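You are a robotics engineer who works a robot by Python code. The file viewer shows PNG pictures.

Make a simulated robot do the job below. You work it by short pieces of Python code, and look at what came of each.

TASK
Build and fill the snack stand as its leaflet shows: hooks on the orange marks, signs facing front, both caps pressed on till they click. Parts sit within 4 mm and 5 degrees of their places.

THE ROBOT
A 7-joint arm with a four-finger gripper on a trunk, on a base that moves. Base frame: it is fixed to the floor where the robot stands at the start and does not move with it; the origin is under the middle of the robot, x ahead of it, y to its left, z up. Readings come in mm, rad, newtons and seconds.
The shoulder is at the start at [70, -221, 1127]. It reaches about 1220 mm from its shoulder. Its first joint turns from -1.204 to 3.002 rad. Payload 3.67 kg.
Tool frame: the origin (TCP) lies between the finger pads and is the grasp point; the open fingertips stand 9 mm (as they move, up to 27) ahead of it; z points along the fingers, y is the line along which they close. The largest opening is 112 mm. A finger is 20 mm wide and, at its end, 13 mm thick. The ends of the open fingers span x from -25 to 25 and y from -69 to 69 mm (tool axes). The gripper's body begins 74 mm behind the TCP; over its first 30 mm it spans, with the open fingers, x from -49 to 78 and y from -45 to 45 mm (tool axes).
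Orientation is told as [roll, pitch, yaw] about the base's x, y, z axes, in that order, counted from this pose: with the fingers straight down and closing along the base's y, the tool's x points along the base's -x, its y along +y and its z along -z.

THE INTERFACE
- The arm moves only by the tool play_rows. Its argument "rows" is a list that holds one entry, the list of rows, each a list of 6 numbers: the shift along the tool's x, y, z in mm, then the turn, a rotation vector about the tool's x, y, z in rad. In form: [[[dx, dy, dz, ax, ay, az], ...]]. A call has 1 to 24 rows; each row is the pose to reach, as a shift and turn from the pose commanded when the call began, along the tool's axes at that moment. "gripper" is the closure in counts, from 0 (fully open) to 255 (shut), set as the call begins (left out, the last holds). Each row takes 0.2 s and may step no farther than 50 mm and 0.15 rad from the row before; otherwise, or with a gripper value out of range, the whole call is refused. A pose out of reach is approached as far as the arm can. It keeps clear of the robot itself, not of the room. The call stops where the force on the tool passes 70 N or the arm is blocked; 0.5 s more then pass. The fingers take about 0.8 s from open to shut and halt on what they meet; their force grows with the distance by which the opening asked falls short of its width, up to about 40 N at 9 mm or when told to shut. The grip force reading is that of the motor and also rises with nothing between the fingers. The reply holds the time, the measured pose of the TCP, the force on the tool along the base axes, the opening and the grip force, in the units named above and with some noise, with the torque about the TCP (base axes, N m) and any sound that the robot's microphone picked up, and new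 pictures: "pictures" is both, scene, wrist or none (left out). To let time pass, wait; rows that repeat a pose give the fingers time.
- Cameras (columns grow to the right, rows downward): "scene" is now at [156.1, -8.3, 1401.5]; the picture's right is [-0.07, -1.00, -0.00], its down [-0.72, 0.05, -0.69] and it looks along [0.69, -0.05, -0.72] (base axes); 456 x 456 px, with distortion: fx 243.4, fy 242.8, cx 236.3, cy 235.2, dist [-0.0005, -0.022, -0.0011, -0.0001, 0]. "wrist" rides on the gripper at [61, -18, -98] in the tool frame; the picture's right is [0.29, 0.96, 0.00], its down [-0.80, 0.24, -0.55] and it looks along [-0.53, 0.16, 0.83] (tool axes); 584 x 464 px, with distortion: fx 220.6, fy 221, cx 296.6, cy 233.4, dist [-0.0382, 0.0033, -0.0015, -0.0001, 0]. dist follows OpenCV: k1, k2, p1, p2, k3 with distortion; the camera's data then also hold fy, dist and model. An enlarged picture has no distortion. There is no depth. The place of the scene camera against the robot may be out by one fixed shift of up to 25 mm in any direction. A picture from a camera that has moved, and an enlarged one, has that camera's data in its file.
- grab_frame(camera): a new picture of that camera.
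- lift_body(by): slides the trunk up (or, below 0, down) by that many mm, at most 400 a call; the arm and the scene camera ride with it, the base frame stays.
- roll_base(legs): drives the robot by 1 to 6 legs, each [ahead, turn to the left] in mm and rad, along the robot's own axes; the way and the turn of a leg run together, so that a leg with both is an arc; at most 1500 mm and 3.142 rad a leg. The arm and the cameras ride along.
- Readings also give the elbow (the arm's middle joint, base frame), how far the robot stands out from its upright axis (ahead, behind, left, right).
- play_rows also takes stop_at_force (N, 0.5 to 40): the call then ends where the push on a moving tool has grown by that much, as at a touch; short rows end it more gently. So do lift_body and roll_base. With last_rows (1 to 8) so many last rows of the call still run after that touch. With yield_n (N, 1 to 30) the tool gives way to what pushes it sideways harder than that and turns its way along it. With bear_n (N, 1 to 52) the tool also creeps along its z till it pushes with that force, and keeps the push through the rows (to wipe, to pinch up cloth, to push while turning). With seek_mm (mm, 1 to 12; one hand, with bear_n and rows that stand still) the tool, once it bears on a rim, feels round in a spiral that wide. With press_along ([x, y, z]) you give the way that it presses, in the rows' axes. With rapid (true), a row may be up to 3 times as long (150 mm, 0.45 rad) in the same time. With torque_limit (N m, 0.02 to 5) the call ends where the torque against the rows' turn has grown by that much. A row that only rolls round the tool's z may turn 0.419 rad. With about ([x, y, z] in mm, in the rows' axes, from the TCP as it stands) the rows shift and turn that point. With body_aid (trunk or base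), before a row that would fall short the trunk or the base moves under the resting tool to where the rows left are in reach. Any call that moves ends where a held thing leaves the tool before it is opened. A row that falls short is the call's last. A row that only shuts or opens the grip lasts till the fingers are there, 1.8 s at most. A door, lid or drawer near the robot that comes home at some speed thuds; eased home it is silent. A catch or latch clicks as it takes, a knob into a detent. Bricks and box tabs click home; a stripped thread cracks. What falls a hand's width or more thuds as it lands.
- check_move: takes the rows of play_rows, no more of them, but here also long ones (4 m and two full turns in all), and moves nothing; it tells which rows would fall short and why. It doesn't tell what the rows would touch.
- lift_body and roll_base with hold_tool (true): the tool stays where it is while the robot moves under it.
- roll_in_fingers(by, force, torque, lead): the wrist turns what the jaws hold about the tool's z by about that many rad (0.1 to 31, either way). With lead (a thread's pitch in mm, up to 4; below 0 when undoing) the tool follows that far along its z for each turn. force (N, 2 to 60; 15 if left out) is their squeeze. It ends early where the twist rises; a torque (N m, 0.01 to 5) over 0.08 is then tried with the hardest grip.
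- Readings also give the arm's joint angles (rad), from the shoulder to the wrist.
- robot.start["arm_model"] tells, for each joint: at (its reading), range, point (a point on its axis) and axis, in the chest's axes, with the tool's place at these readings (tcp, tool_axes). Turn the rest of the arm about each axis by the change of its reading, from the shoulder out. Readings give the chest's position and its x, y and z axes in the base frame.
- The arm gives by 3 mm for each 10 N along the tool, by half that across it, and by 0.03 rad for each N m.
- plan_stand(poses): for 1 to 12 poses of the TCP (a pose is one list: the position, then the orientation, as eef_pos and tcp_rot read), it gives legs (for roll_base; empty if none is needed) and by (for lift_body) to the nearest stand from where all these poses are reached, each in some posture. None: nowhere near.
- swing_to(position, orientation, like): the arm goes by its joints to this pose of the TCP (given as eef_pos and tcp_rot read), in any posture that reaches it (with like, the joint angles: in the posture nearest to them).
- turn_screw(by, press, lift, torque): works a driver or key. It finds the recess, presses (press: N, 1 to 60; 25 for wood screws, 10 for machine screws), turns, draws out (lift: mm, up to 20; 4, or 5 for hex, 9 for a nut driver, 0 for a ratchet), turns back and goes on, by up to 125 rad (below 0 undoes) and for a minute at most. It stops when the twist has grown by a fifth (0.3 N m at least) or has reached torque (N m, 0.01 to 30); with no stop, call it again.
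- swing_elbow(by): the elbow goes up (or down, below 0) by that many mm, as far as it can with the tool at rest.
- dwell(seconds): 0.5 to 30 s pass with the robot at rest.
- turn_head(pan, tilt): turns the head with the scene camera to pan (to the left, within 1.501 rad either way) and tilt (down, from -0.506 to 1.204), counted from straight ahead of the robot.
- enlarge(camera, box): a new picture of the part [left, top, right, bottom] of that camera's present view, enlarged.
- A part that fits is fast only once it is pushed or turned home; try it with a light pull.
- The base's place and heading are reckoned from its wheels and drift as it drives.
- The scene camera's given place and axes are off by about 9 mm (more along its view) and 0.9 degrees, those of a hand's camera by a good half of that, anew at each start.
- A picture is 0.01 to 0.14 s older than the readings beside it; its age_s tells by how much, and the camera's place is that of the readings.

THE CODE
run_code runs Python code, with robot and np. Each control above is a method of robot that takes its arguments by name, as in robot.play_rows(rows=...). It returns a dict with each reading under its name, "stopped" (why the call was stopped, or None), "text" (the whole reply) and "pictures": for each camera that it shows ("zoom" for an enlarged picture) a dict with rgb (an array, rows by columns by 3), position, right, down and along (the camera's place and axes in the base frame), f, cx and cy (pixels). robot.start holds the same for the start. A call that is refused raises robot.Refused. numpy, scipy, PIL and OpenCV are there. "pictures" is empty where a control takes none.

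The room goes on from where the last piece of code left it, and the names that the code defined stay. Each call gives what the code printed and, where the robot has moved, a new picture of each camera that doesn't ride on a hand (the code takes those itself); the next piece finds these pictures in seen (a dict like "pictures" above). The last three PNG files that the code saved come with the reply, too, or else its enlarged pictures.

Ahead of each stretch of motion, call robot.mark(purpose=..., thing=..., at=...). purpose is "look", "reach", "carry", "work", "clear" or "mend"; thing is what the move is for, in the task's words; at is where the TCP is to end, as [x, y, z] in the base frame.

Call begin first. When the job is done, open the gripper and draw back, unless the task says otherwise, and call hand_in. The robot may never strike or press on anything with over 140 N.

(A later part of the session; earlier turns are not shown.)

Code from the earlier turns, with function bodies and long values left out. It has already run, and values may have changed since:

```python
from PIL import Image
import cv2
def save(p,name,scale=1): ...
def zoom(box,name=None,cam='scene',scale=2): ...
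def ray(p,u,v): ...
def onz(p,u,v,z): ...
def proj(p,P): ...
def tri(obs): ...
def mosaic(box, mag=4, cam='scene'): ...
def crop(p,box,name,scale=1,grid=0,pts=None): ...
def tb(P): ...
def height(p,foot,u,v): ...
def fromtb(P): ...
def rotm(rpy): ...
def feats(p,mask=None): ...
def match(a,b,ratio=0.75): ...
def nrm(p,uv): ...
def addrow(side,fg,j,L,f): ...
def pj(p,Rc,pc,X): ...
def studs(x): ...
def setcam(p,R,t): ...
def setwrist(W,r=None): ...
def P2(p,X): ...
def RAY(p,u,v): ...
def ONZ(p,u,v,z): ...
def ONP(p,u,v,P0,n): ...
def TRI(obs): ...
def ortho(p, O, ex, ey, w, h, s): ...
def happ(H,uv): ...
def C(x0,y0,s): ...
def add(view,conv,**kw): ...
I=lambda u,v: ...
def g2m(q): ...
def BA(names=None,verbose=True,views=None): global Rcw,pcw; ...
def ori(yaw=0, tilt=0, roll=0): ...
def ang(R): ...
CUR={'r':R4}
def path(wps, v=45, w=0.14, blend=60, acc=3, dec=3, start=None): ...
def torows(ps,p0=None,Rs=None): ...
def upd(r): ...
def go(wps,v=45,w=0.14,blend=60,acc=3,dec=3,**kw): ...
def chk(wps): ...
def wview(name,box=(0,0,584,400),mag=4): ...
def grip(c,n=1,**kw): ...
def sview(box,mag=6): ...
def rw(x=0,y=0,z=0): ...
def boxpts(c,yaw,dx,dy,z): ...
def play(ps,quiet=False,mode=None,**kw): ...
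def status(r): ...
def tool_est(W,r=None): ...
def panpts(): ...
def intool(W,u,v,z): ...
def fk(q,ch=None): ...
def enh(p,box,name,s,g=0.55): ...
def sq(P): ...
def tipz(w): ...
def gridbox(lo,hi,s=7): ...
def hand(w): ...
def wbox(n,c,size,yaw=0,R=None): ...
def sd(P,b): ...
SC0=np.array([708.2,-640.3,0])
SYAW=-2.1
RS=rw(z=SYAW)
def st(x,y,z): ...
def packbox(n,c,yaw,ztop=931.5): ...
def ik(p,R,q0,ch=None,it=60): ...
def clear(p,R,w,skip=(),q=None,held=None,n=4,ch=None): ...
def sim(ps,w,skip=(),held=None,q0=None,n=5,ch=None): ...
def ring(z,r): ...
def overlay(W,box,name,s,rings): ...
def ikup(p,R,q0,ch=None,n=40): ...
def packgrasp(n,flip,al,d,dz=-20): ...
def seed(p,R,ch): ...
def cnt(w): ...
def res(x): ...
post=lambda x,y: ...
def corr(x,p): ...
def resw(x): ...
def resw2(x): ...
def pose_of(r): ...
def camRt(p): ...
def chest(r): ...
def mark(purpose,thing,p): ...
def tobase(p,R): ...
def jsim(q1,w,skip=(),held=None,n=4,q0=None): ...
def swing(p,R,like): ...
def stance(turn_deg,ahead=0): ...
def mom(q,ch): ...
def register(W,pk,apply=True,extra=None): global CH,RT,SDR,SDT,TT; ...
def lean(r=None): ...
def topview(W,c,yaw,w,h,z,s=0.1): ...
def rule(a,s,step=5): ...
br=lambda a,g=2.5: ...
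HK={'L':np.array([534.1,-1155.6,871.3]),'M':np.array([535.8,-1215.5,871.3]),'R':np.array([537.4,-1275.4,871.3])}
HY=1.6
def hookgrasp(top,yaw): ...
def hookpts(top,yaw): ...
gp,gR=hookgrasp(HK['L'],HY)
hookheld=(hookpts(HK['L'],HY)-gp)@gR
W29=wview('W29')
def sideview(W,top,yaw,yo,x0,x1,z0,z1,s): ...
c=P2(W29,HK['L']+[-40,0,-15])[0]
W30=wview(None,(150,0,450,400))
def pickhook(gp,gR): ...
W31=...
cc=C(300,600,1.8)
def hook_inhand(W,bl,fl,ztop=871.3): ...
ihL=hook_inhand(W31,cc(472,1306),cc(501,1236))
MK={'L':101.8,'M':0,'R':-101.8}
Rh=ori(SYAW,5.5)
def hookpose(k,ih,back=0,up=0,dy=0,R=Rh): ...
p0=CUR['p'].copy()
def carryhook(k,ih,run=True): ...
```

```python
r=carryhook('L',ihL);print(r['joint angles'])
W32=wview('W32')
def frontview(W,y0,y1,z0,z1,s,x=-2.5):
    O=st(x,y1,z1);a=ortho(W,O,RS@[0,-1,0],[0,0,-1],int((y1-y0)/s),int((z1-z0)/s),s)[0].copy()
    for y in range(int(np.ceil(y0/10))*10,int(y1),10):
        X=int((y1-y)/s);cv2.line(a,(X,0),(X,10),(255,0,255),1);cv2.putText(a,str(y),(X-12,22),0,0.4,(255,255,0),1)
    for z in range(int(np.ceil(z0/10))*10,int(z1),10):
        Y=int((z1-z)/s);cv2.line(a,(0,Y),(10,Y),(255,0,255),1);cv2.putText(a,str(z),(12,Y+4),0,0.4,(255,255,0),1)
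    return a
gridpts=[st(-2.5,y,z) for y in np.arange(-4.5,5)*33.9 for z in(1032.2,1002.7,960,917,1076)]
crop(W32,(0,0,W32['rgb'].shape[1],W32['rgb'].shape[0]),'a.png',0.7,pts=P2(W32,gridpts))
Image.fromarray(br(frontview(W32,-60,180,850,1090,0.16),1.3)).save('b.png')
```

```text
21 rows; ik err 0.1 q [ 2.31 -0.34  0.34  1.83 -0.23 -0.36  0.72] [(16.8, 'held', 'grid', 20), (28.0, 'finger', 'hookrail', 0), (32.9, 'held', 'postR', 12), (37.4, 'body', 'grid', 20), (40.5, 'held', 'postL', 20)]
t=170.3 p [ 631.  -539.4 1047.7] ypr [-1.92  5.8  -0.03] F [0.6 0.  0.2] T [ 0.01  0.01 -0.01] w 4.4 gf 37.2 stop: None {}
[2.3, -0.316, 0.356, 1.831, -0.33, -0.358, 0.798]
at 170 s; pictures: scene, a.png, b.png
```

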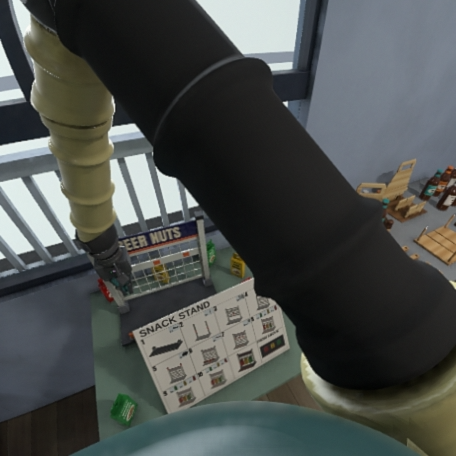

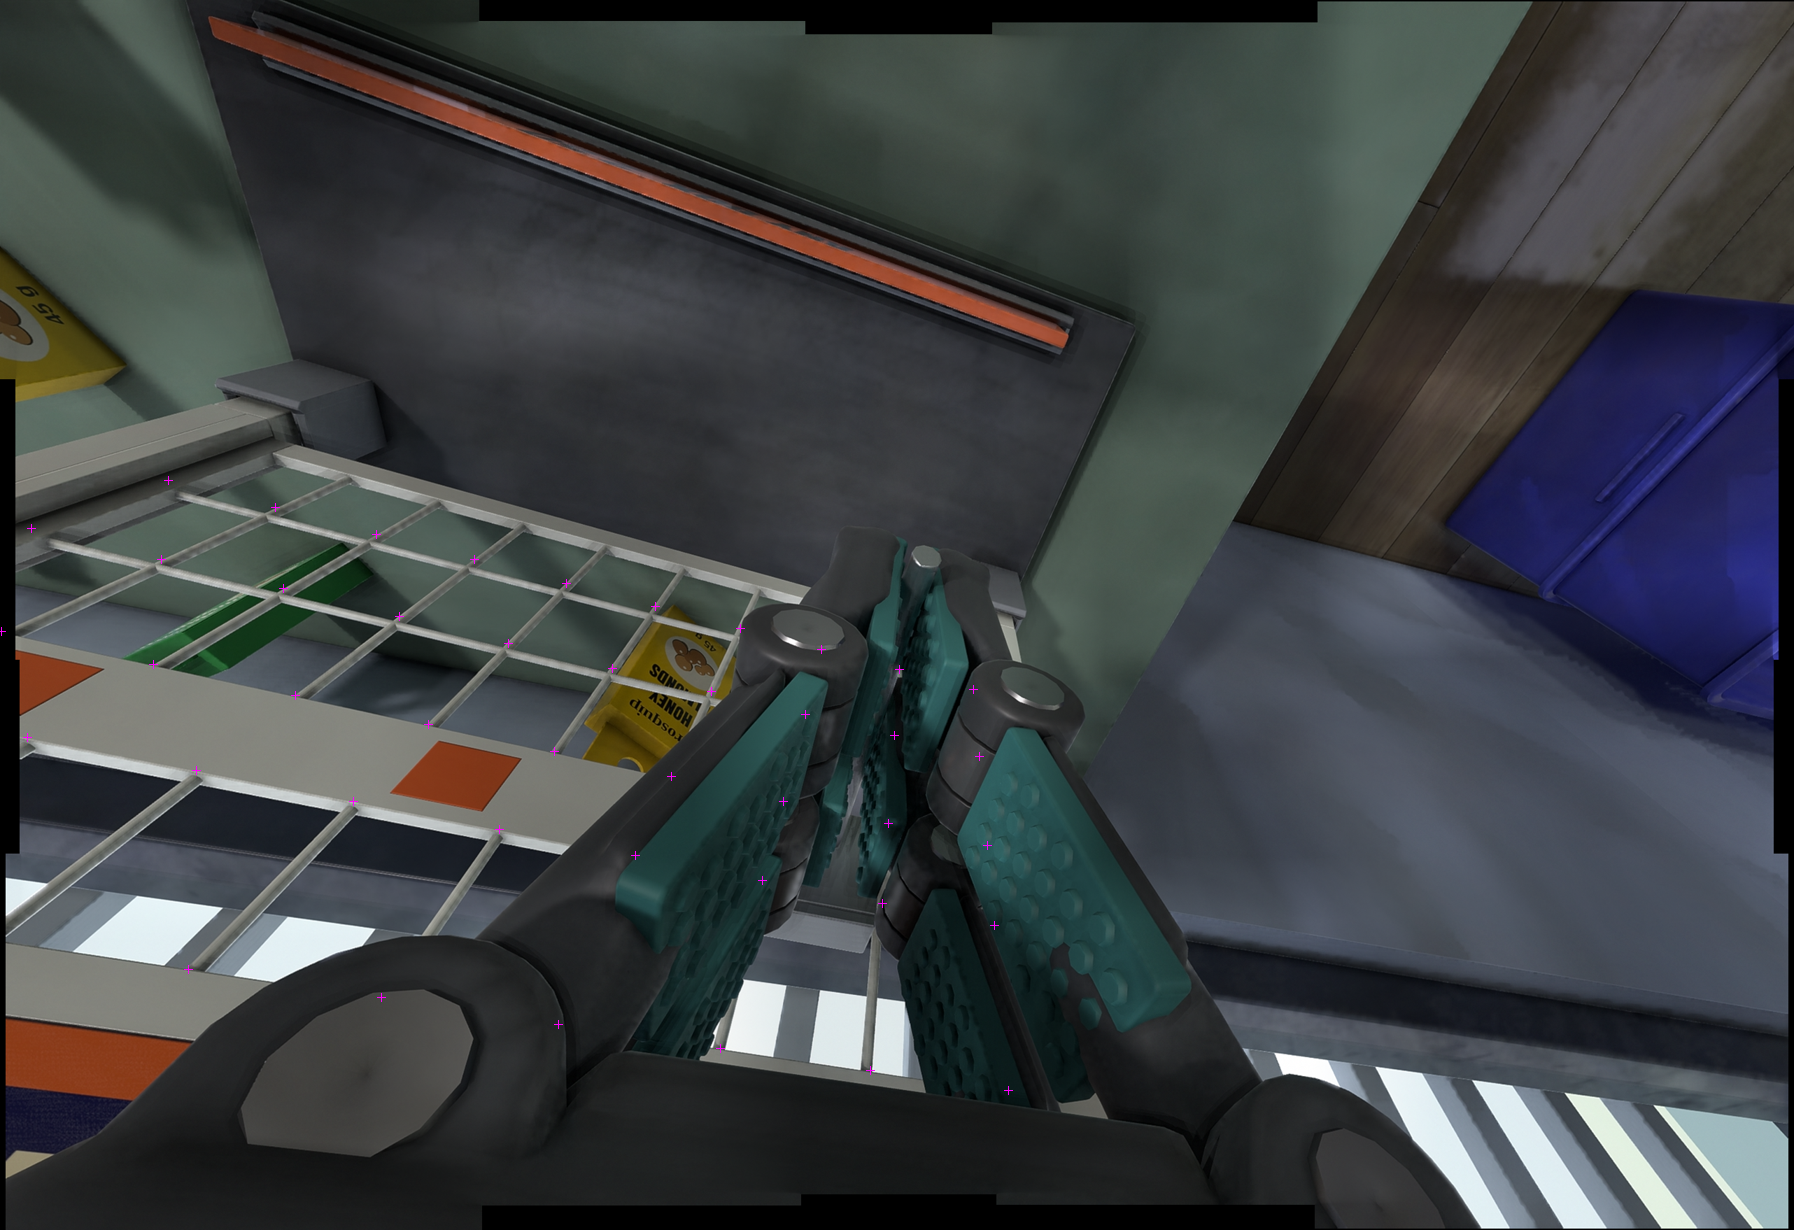

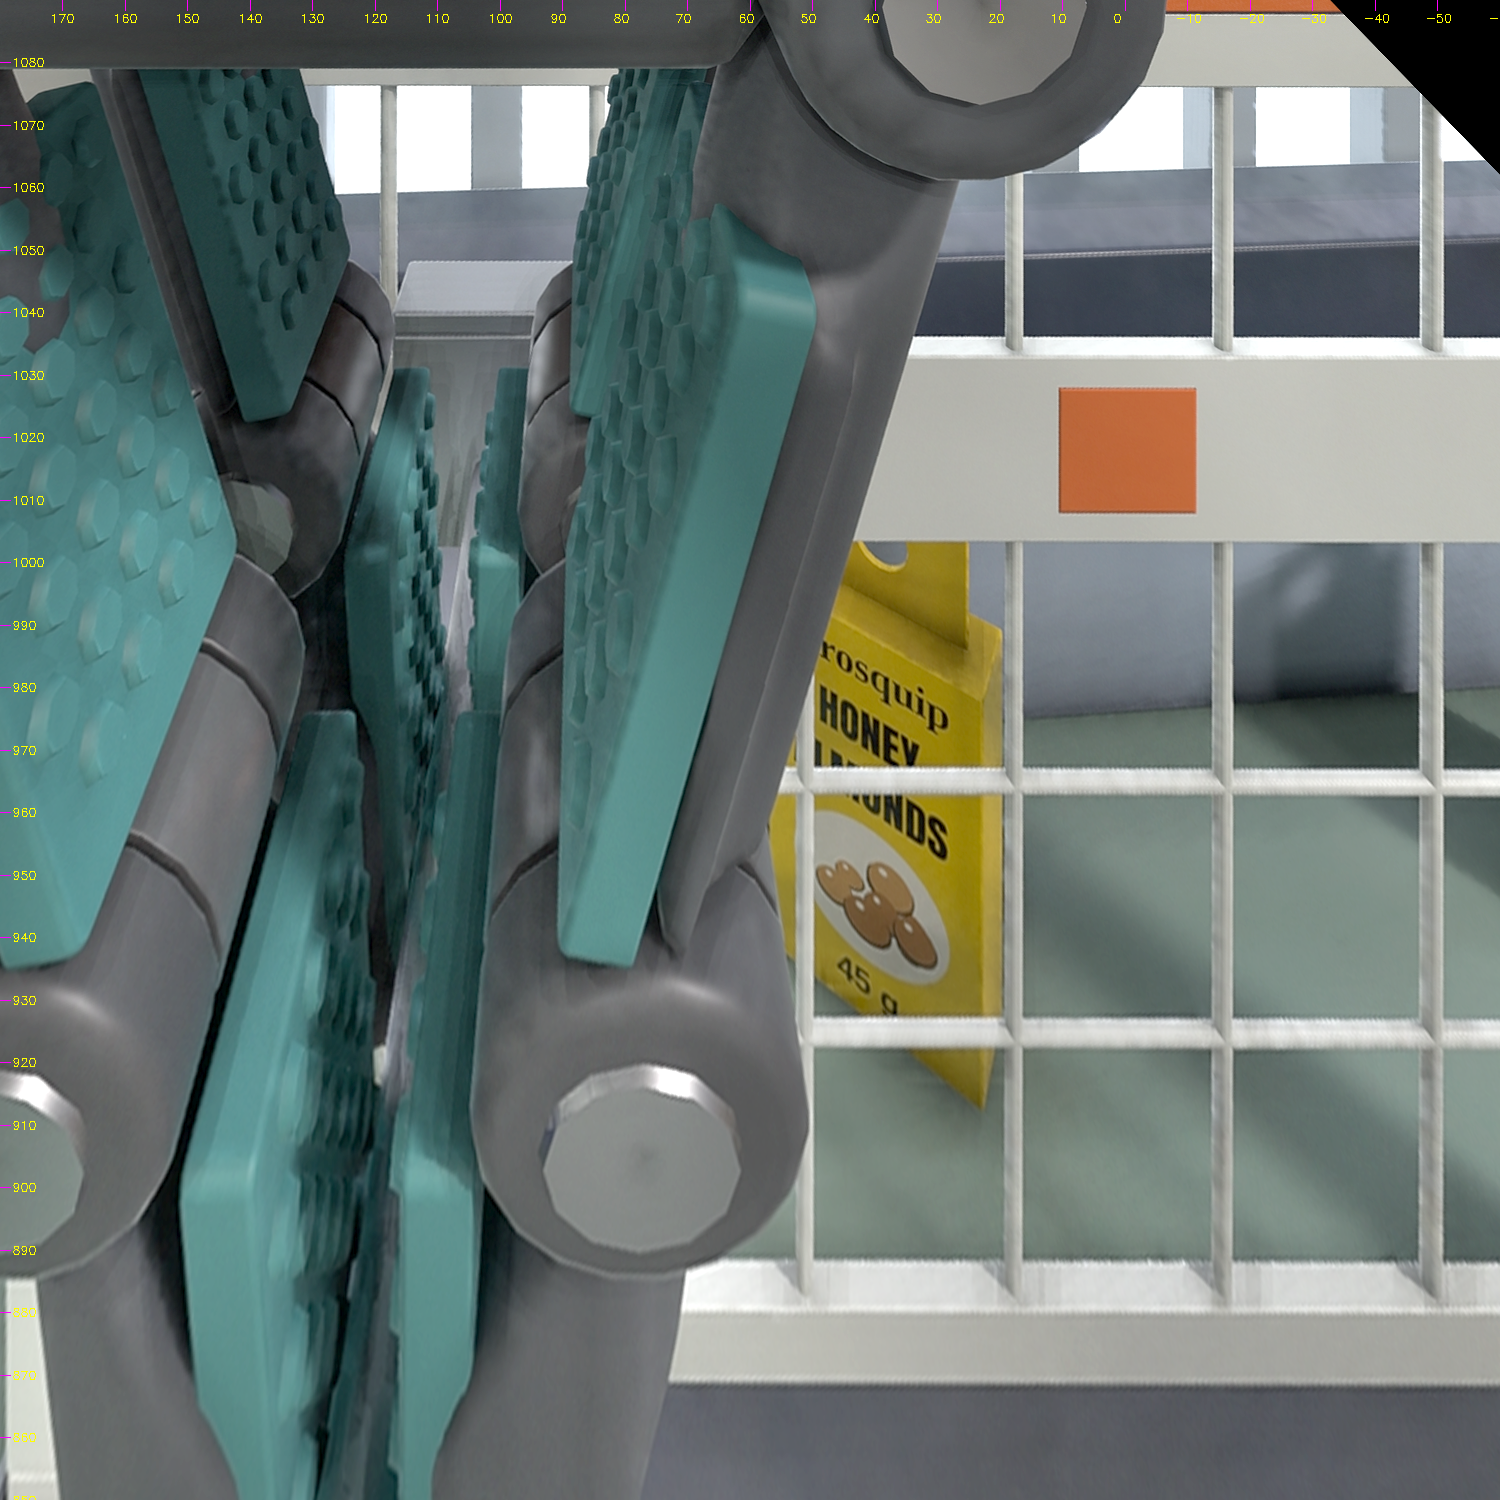

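```python
ihL=np.array([-57.2,0.28,-4.0])
def hookrel(ih): return RS.T@(CUR['p']+CUR['R']@ih-SC0)
print(hookrel(ihL).round(1))
r=go((hookpose('L',ihL,3,23.5,-0.4),Rh),v=8,acc=1,dec=2,stop_at_force=3);print(hookrel(ihL).round(1))
W33=wview(None,(60,200,420,420))
Image.fromarray(br(frontview(W33,-20,150,990,1090,0.1),1.3)).save('b.png')
S=sview((100,255,150,305),mag=9);enh(S,(0,0,S['rgb'].shape[1],S['rgb'].shape[0]),'a.png',2.2,0.8)
```

```text
[ -24.4   98.5 1057.5]
t=171.8 p [ 652.2 -536.8 1049.2] ypr [-2.16  5.32  0.03] F [1.2 0.2 0. ] T [ 0.04  0.02 -0.03] w 4.4 gf 37.3 stop: None {}
[  -3.1  101.6 1058.5]
at 172 s; pictures: scene, b.png, a.png
```

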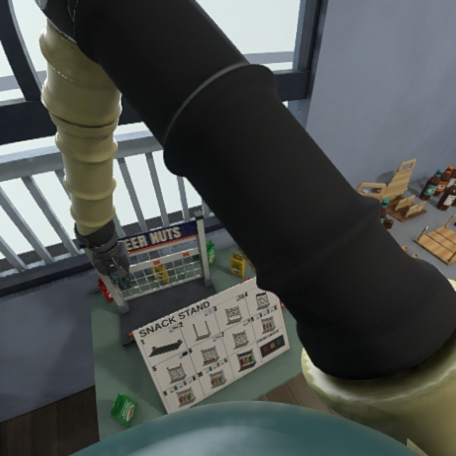

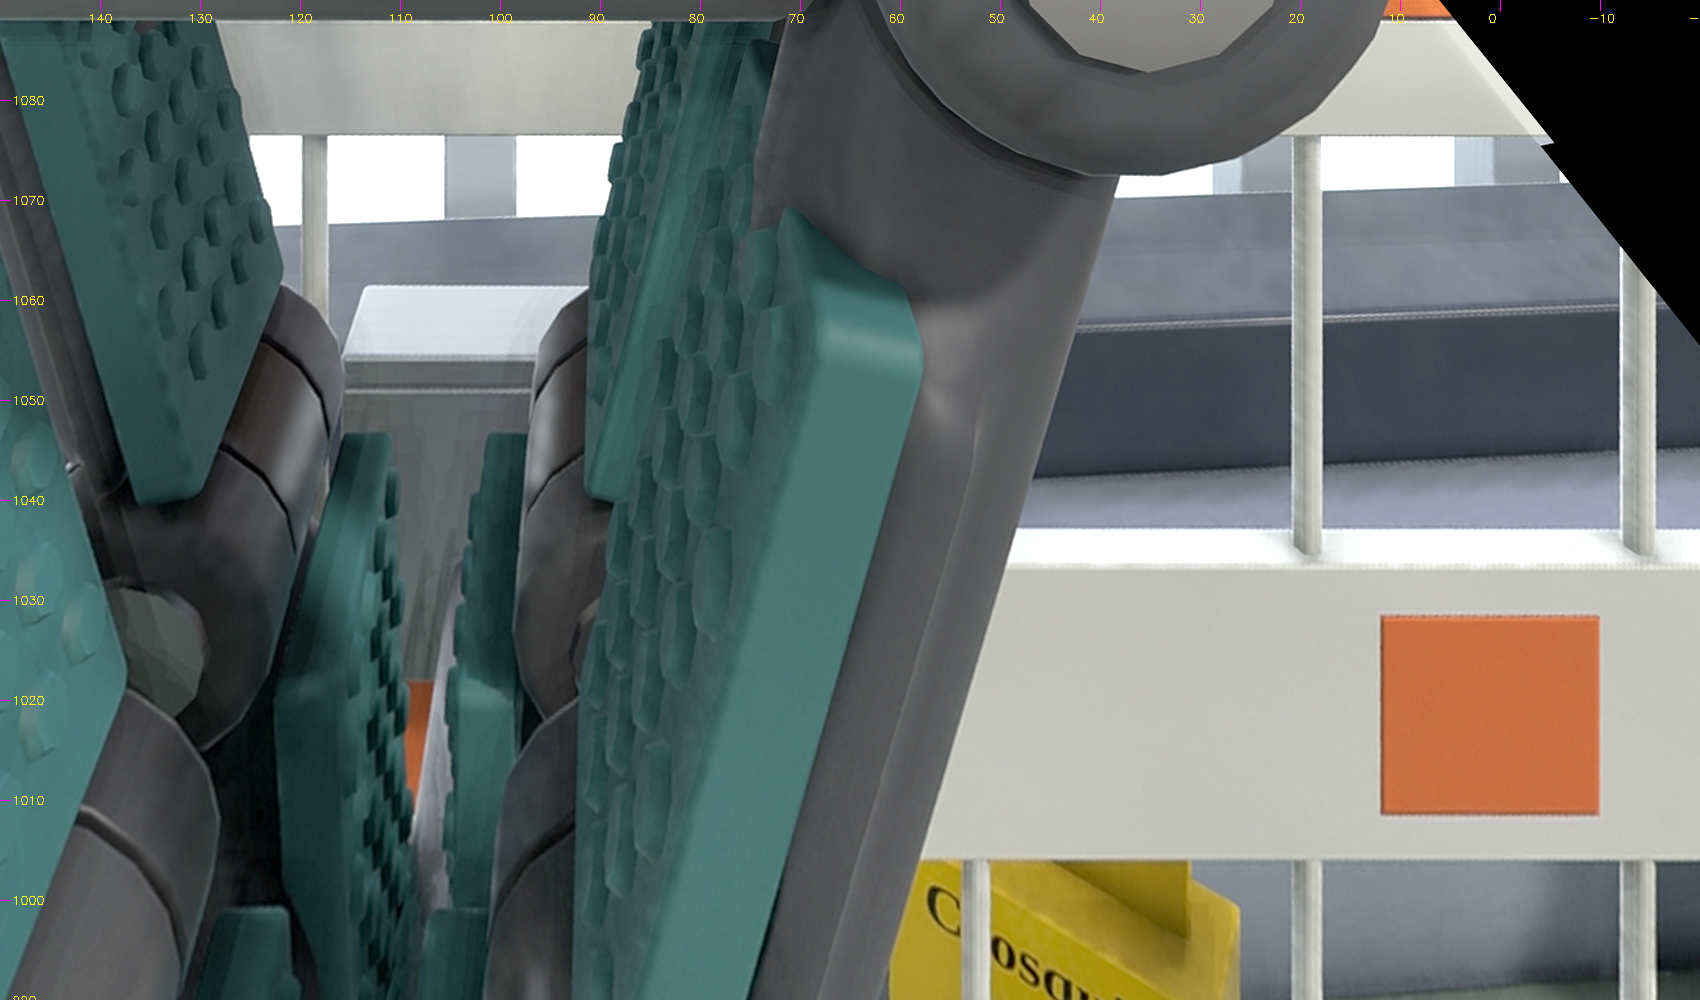

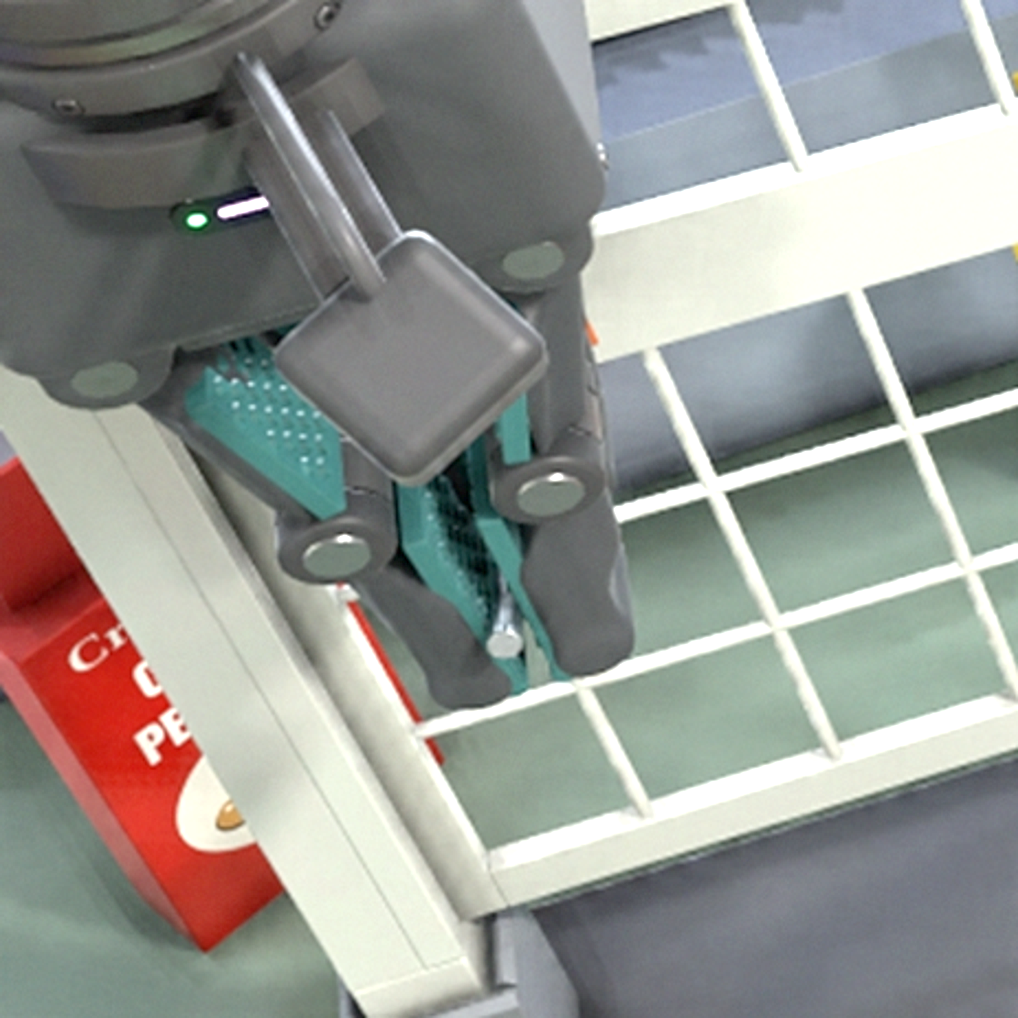

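```python
r=go([(hookpose('L',ihL,-0.9,22,0.6),Rh,0),(hookpose('L',ihL,-0.9,-2.5,0.6),Rh)],v=3,acc=1,dec=1,stop_at_force=3.5);print(hookrel(ihL).round(1))
W34=wview(None,(60,200,420,420))
Image.fromarray(br(frontview(W34,-20,150,990,1090,0.1),1.3)).save('b.png')
```

```text
t=174.4 p [ 656.9 -536.  1027.3] ypr [-2.16  5.3   0.01] F [ 1.  -0.7 -0.4] T [ 0.01 -0.01 -0.01] w 4.4 gf 37.1 stop: stopped in row 10: the force on the tool changed by as much as was asked; the commanded po {}
[   1.4  102.6 1036.5]
at 175 s; pictures: scene, b.png
```

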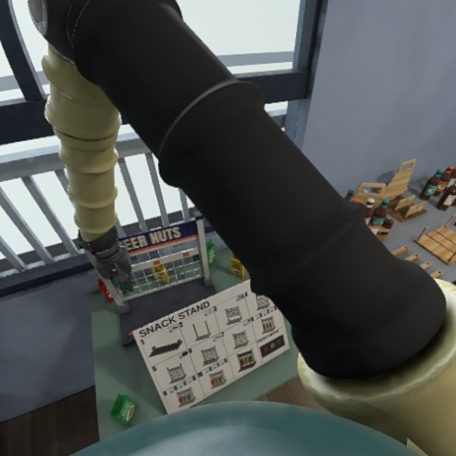

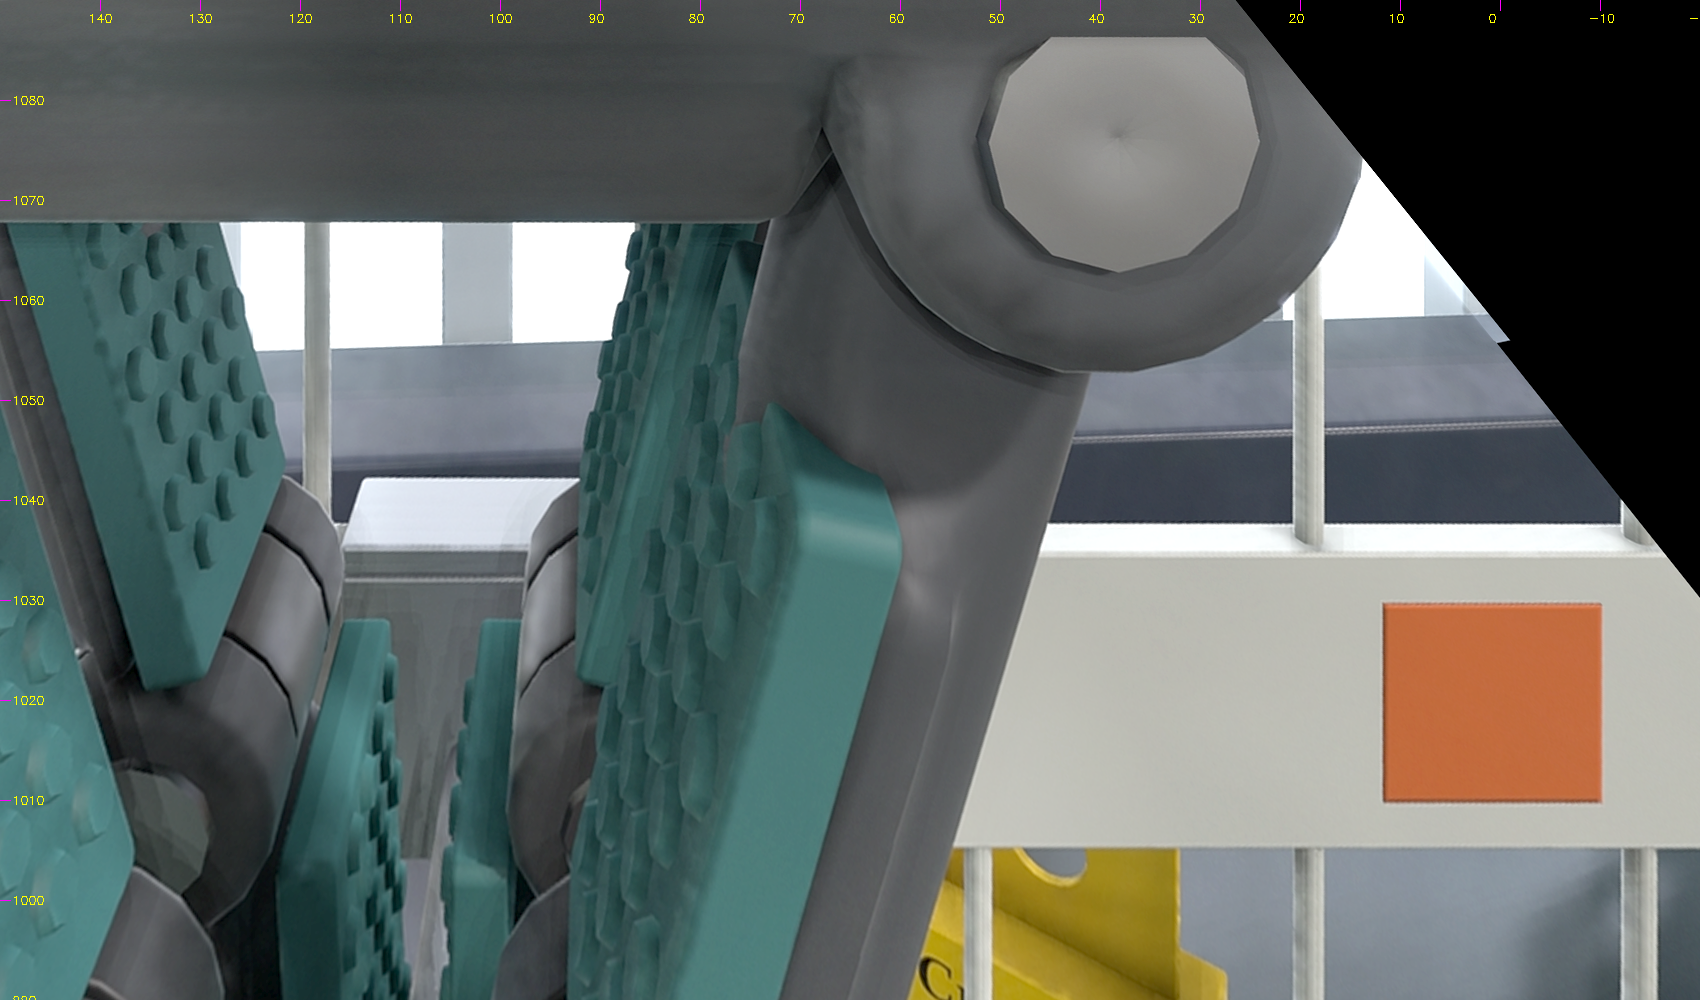

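```python
def addhook(k): wbox('hook'+k,st(-44,MK[k],1013.5),[82,5,9],SYAW)
addhook('L')
def tohook(k):
    gp,gR=hookgrasp(HK[k]+[0.8,0.6,0],HY)
    mark('clear','hook',CUR['p']+[-10,0,45]);r=grip(cnt(20));Wr=wview(None,(60,200,420,420))
    p0=CUR['p'].copy()
    ps=path([(p0+[-6,0,42],CUR['R'],20),(np.array([615,p0[1]-90,1078.]),ori(-1.5,6),60),(np.array([580,-1050,1052.]),ori(0,6),100),(gp+[6,12,85],gR,30),(gp+[0,0,32],gR)],v=44,dec=4)
    q=sim(ps[2:],20,n=4);mark('reach','next hook',gp)
    r=play(ps);print(r['joint angles'],'lean',lean())
    W=wview(None,(150,0,450,400))
    crop(W,(300,400,1000,1300),'b.png',1.4,pts=P2(W,[HK[k]+rw(z=HY)@v for v in([-84,0,-19.8],[-71,0,-23.6],[-5,0,-22],[-5.6,13,0],[-5.6,-13,0],[5.6,13,0],[5.6,-13,0])]))
    S=sview((100,215,220,300),mag=8);crop(S,(0,0,S['rgb'].shape[1],S['rgb'].shape[0]),'a.png',1.6)
    return gp,gR,W
gp,gR,W35=tohook('M')
```

```text
t=175.1 p [ 656.8 -535.7 1027.2] ypr [-2.16  5.3   0.01] F [-0.3 -0.1  0.7] T [-0.01  0.01  0.02] w 19.8 gf 0.1 stop: None {'mean force': [-0.37, 0.15, 0.19]}
19 rows; ik err 0.1 q [ 2.2   0.73 -0.31  1.91 -0.92 -0.07  0.1 ] [(23.8, 'finger', 'hookrail', 18), (35.2, 'body', 'grid', 0), (35.9, 'finger', 'hookL', 0), (46.4, 'knuckle', 'hookrail', 18)]
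t=179.8 p [  482.5 -1222.1   890.7] ypr [1.62 6.11 0.08] F [-0.2 -0.6 -0.1] T [ 0.   -0.01  0.05] w 19.8 gf 0.1 stop: None {}
[2.201, 0.747, -0.304, 1.902, -0.916, -0.079, 0.089] lean 0.05
at 180 s; pictures: scene, b.png, a.png
```

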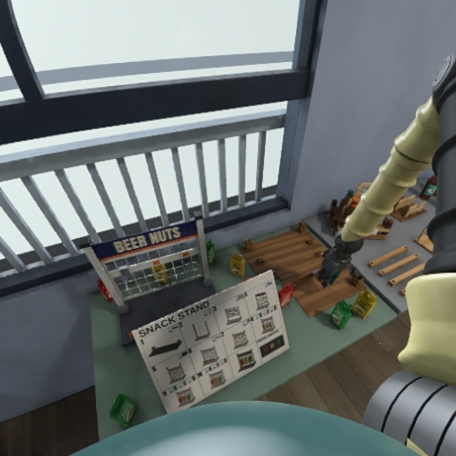

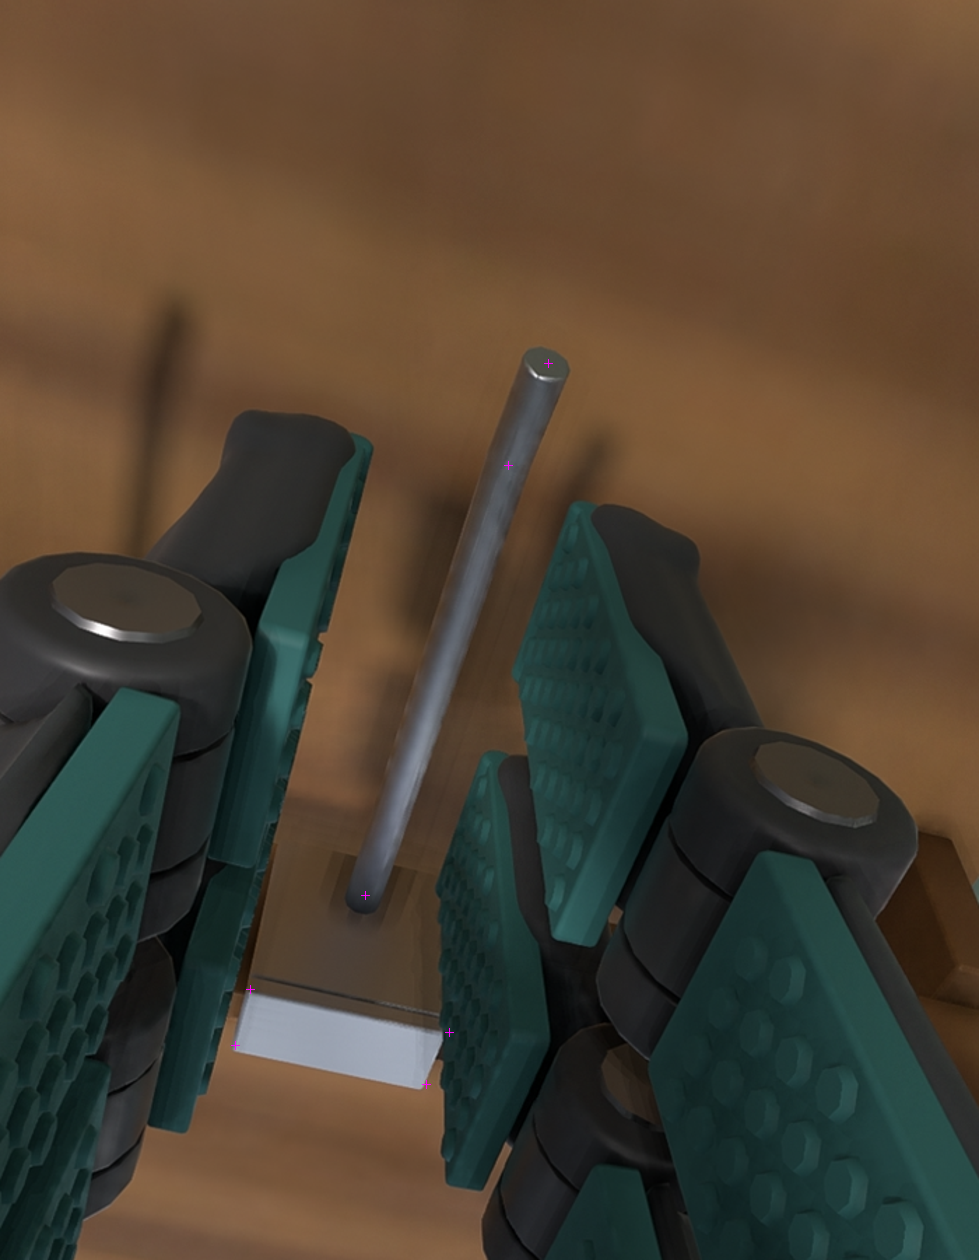

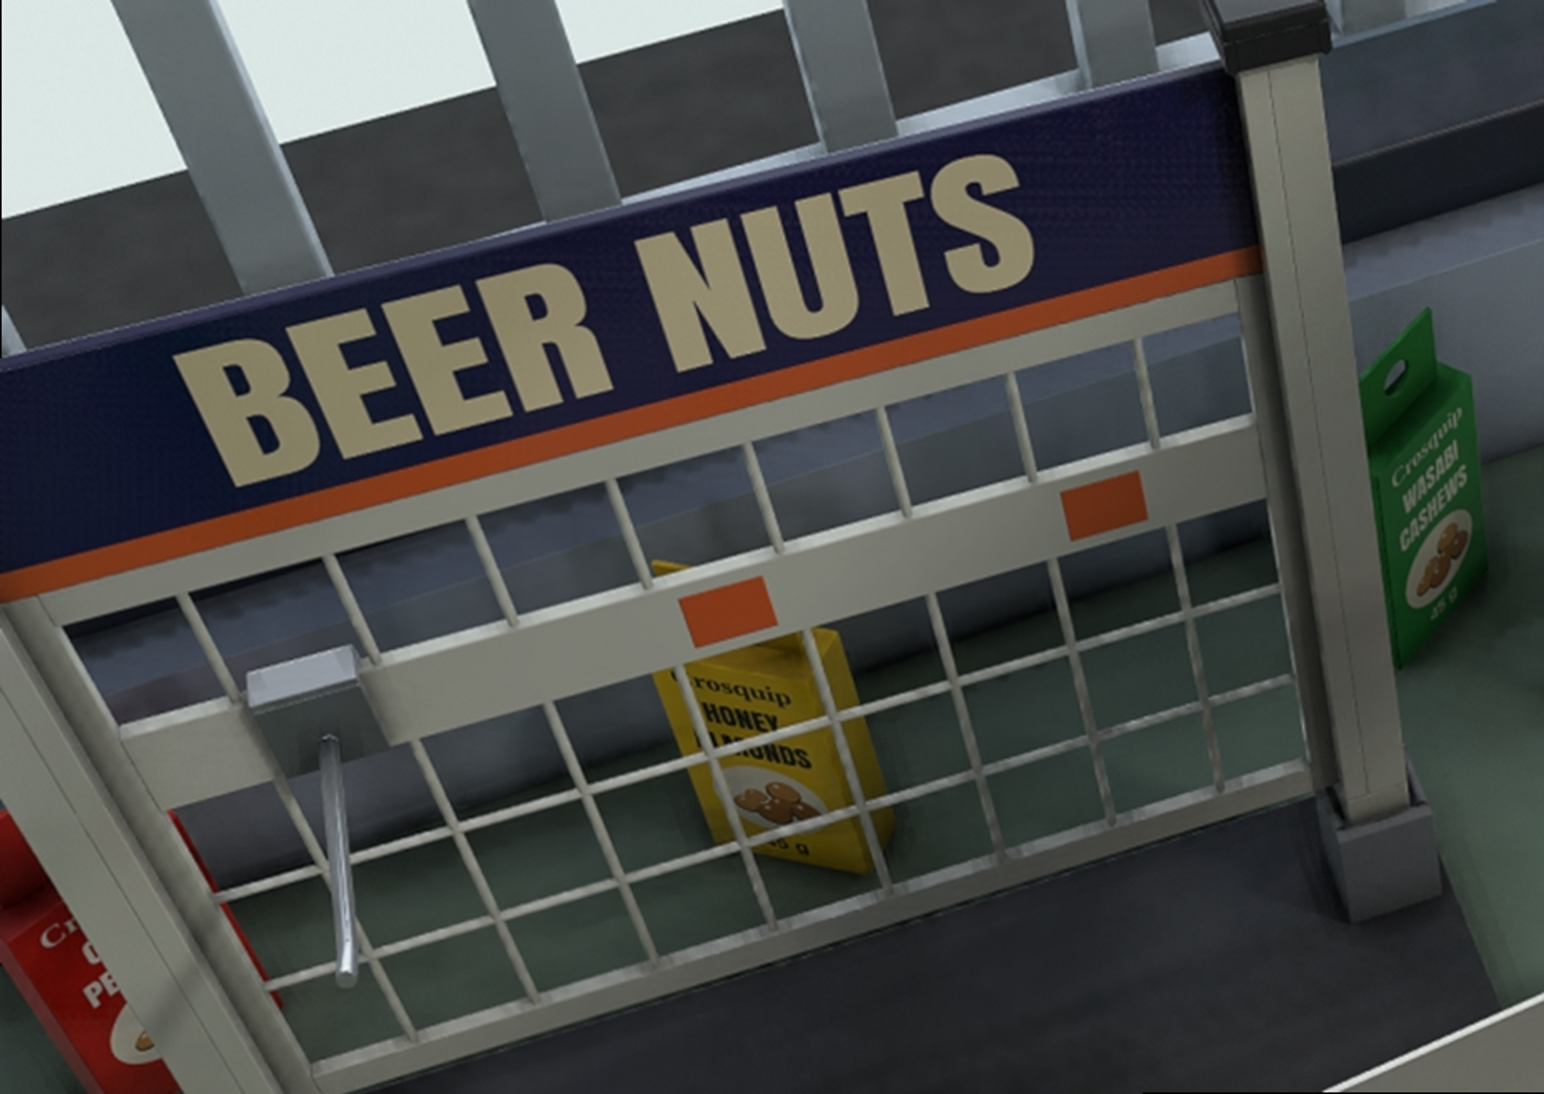

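```python
def takehook(k,gp,gR,dy=-0.8):
    r=go([(gp+[0,dy,16],gR,8),(gp+[0,dy,0],gR)],v=14,acc=1,dec=2,stop_at_force=6)
    if r['stopped']: return None
    r=grip(255)
    W=wview(None,(150,0,450,400))
    crop(W,(300,600,900,1400),'b.png',1.8,pts=P2(W,[HK[k]+rw(z=HY)@v for v in([-84,0,-19.8],[-5.6,13,0],[5.6,13,0])]));return W
W36=takehook('M',gp,gR)
```

```text
t=181.3 p [  479.8 -1214.2   863.5] ypr [1.68 6.11 0.07] F [-0.1 -0.1 -1.1] T [0.01 0.01 0.01] w 19.8 gf 0.1 stop: None {}
t=181.8 p [  480.2 -1215.3   864.2] ypr [1.59 6.09 0.1 ] F [-0.9  0.6 -0.1] T [ 0.05 -0.02 -0.01] w 4.8 gf 37.6 stop: None {'mean force': [-0.06, -0.54, -0.35]}
at 182 s; pictures: scene, b.png
```

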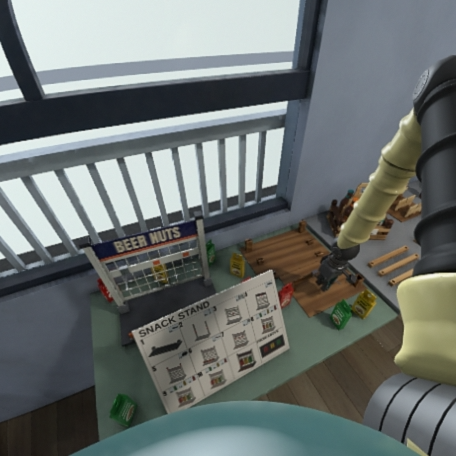

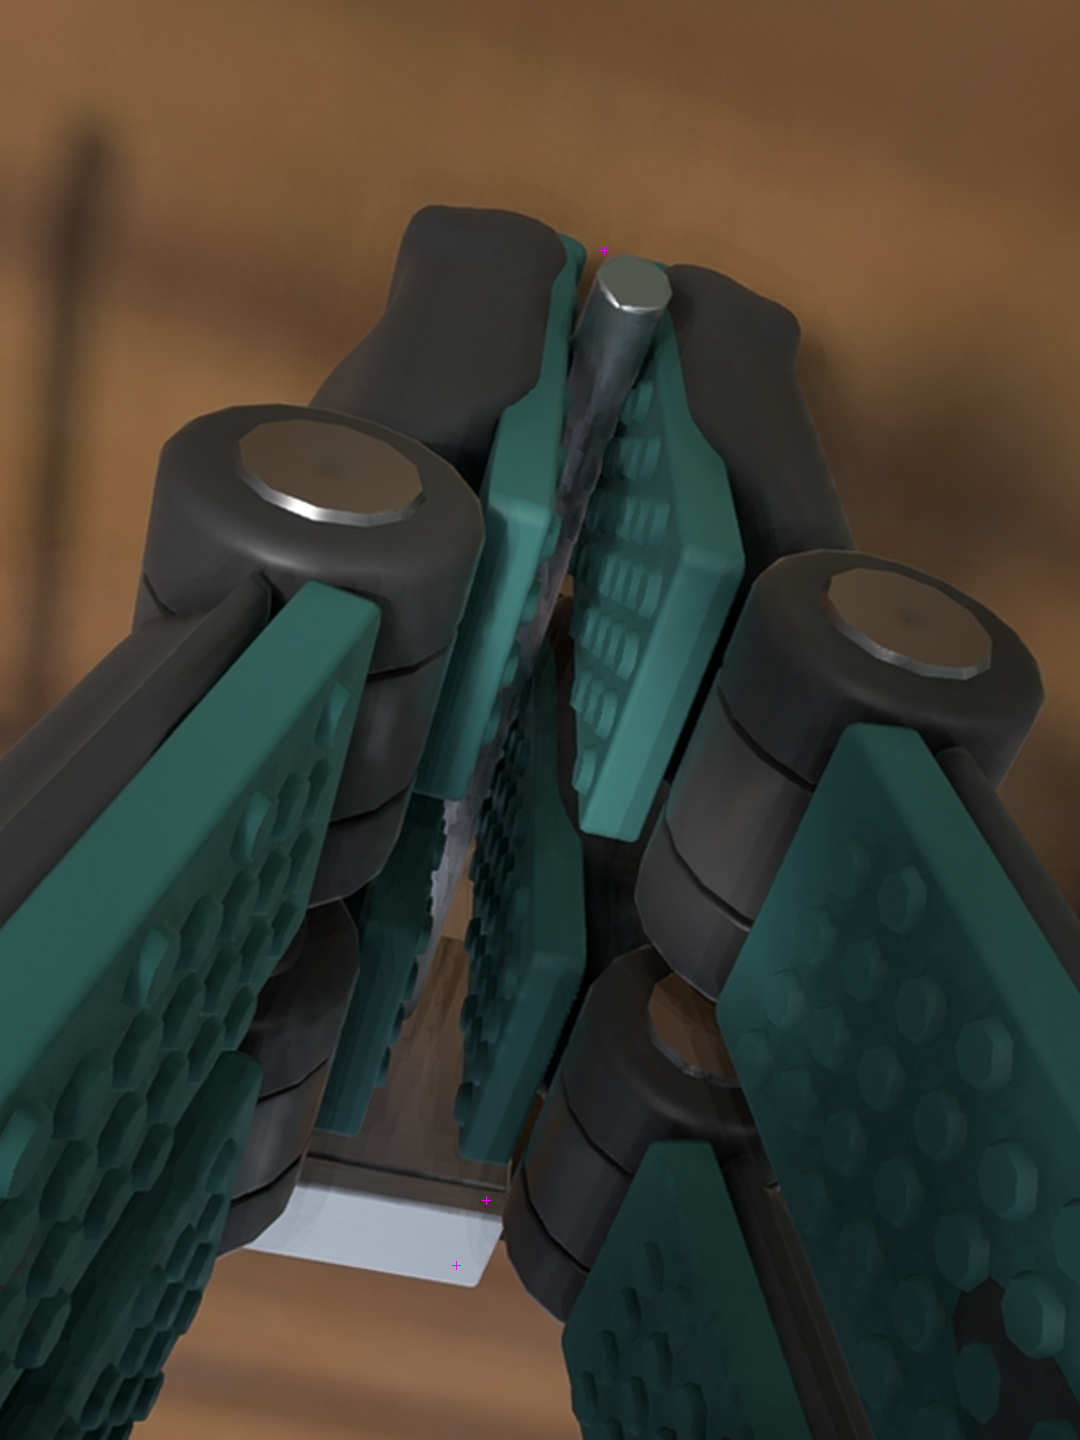

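```python
def ih_two(W,bl,fl,tip,LEN=None,zt=None):
    def f(z):
        a=intool(W,*bl,z-0.7);b=intool(W,*fl,z+0.7);t=intool(W,*tip,z+11.0);return (a+b)/2-[0,13,0],t
    if zt is not None: top,t=f(zt);return t[0]-top[0],top
    zs=np.linspace(-9,3,121);e=[abs(f(z)[1][0]-f(z)[0][0]-LEN) for z in zs];return f(zs[int(np.argmin(e))])[0]
cc=C(300,600,1.8)
LEN,t0=ih_two(W31,cc(472,1306),cc(501,1236),cc(637,284),zt=-4.0);print(LEN,t0)
ihM=ih_two(W36,cc(474,1288),cc(503,1217),cc(634,283),LEN)+(ihL-t0);print(ihM,hook_inhand(W36,cc(474,1288),cc(503,1217)))
def hookover(k,ih):
    mark('carry','hook',hookpose(k,ih))
    p0=CUR['p'].copy();r=go((p0+[0,0,30],CUR['R']),v=12,acc=2,dec=1,stop_at_force=6)
    if r['stopped']: return
    r=carryhook(k,ih);print(hookrel(ih).round(1))
    W=wview(None,(0,150,584,420));Image.fromarray(br(frontview(W,MK[k]-120,MK[k]+120,990,1090,0.13),1.3)).save('b.png');return W
W37=hookover('M',ihM)
```

```text
85.99511260043715 [-57.099   0.155  -4.   ]
corners [  544.  -1199.8   871.4] [  532.2 -1200.4   871.2] top [  538.5 -1213.1   871.3] in hand [-58.75   0.57  -0.87]
[-58.057   0.538  -1.4  ] [-58.748   0.567  -0.87 ]
t=183.5 p [  480.1 -1214.7   892.9] ypr [1.62 6.05 0.08] F [ 0.4  0.  -0.6] T [0.01 0.04 0.03] w 4.8 gf 37.3 stop: None {}
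19 rows; ik err 0.1 q [ 2.31 -0.19  0.28  1.94 -0.4  -0.29  0.73] [(17.3, 'held', 'grid', 18), (27.0, 'finger', 'hookrail', 0), (31.8, 'held', 'postR', 13), (37.9, 'body', 'grid', 18), (51.3, 'finger', 'grid', 18)]
t=188.4 p [ 624.1 -641.6 1048.6] ypr [-2.07  5.49 -0.02] F [-0.   1.  -0.3] T [-0.01  0.03 -0.03] w 4.8 gf 37.3 stop: None {}
[ -26.3   -3.8 1055.5]
at 188 s; pictures: scene, b.png
```

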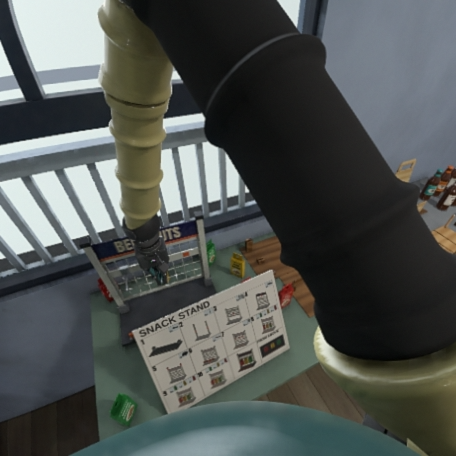

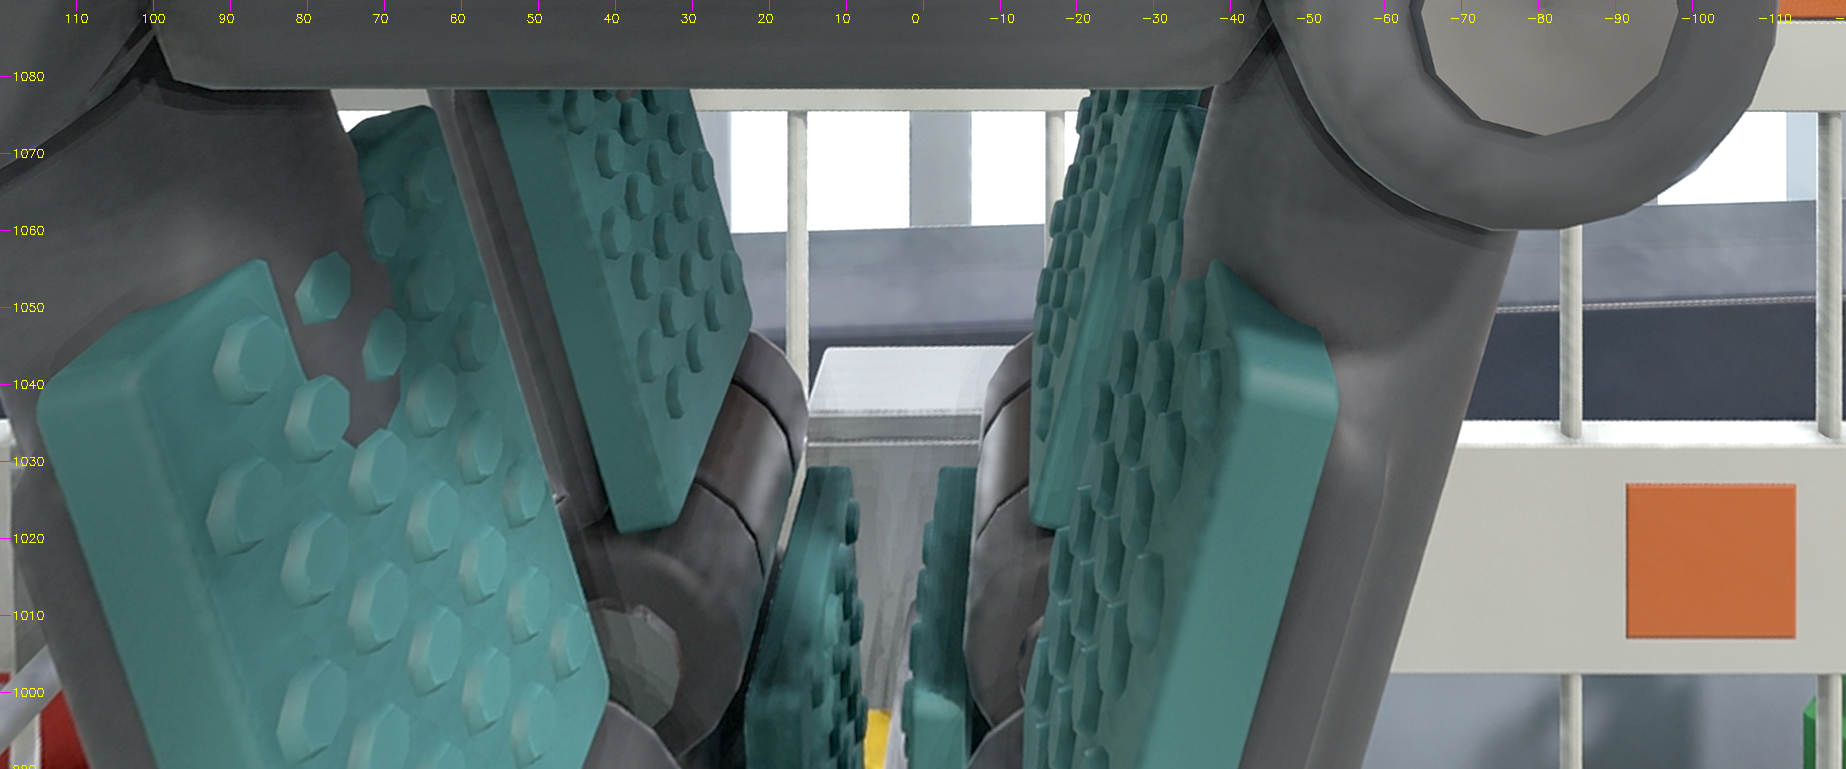

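```python
def hookin(k,ih,dy=0):
    r=go((hookpose(k,ih,3.5,23.5,dy),Rh),v=9,acc=1,dec=2,stop_at_force=3);print(hookrel(ih).round(1))
    W=wview(None,(0,150,584,420));Image.fromarray(br(frontview(W,MK[k]-125,MK[k]+45,990,1090,0.1),1.3)).save('b.png');print('cam',(RS.T@(W['t']-SC0)).round(1));return W
W38=hookin('M',ihM)
```

```text
t=190.1 p [ 649.9 -639.4 1051. ] ypr [-2.11  5.56 -0.02] F [0.1 0.1 0.3] T [-0.01 -0.    0.06] w 4.8 gf 37.4 stop: None {}
[  -0.7   -0.7 1058. ]
cam [-128.6  -13.3 1137.3]
at 190 s; pictures: scene, b.png
```

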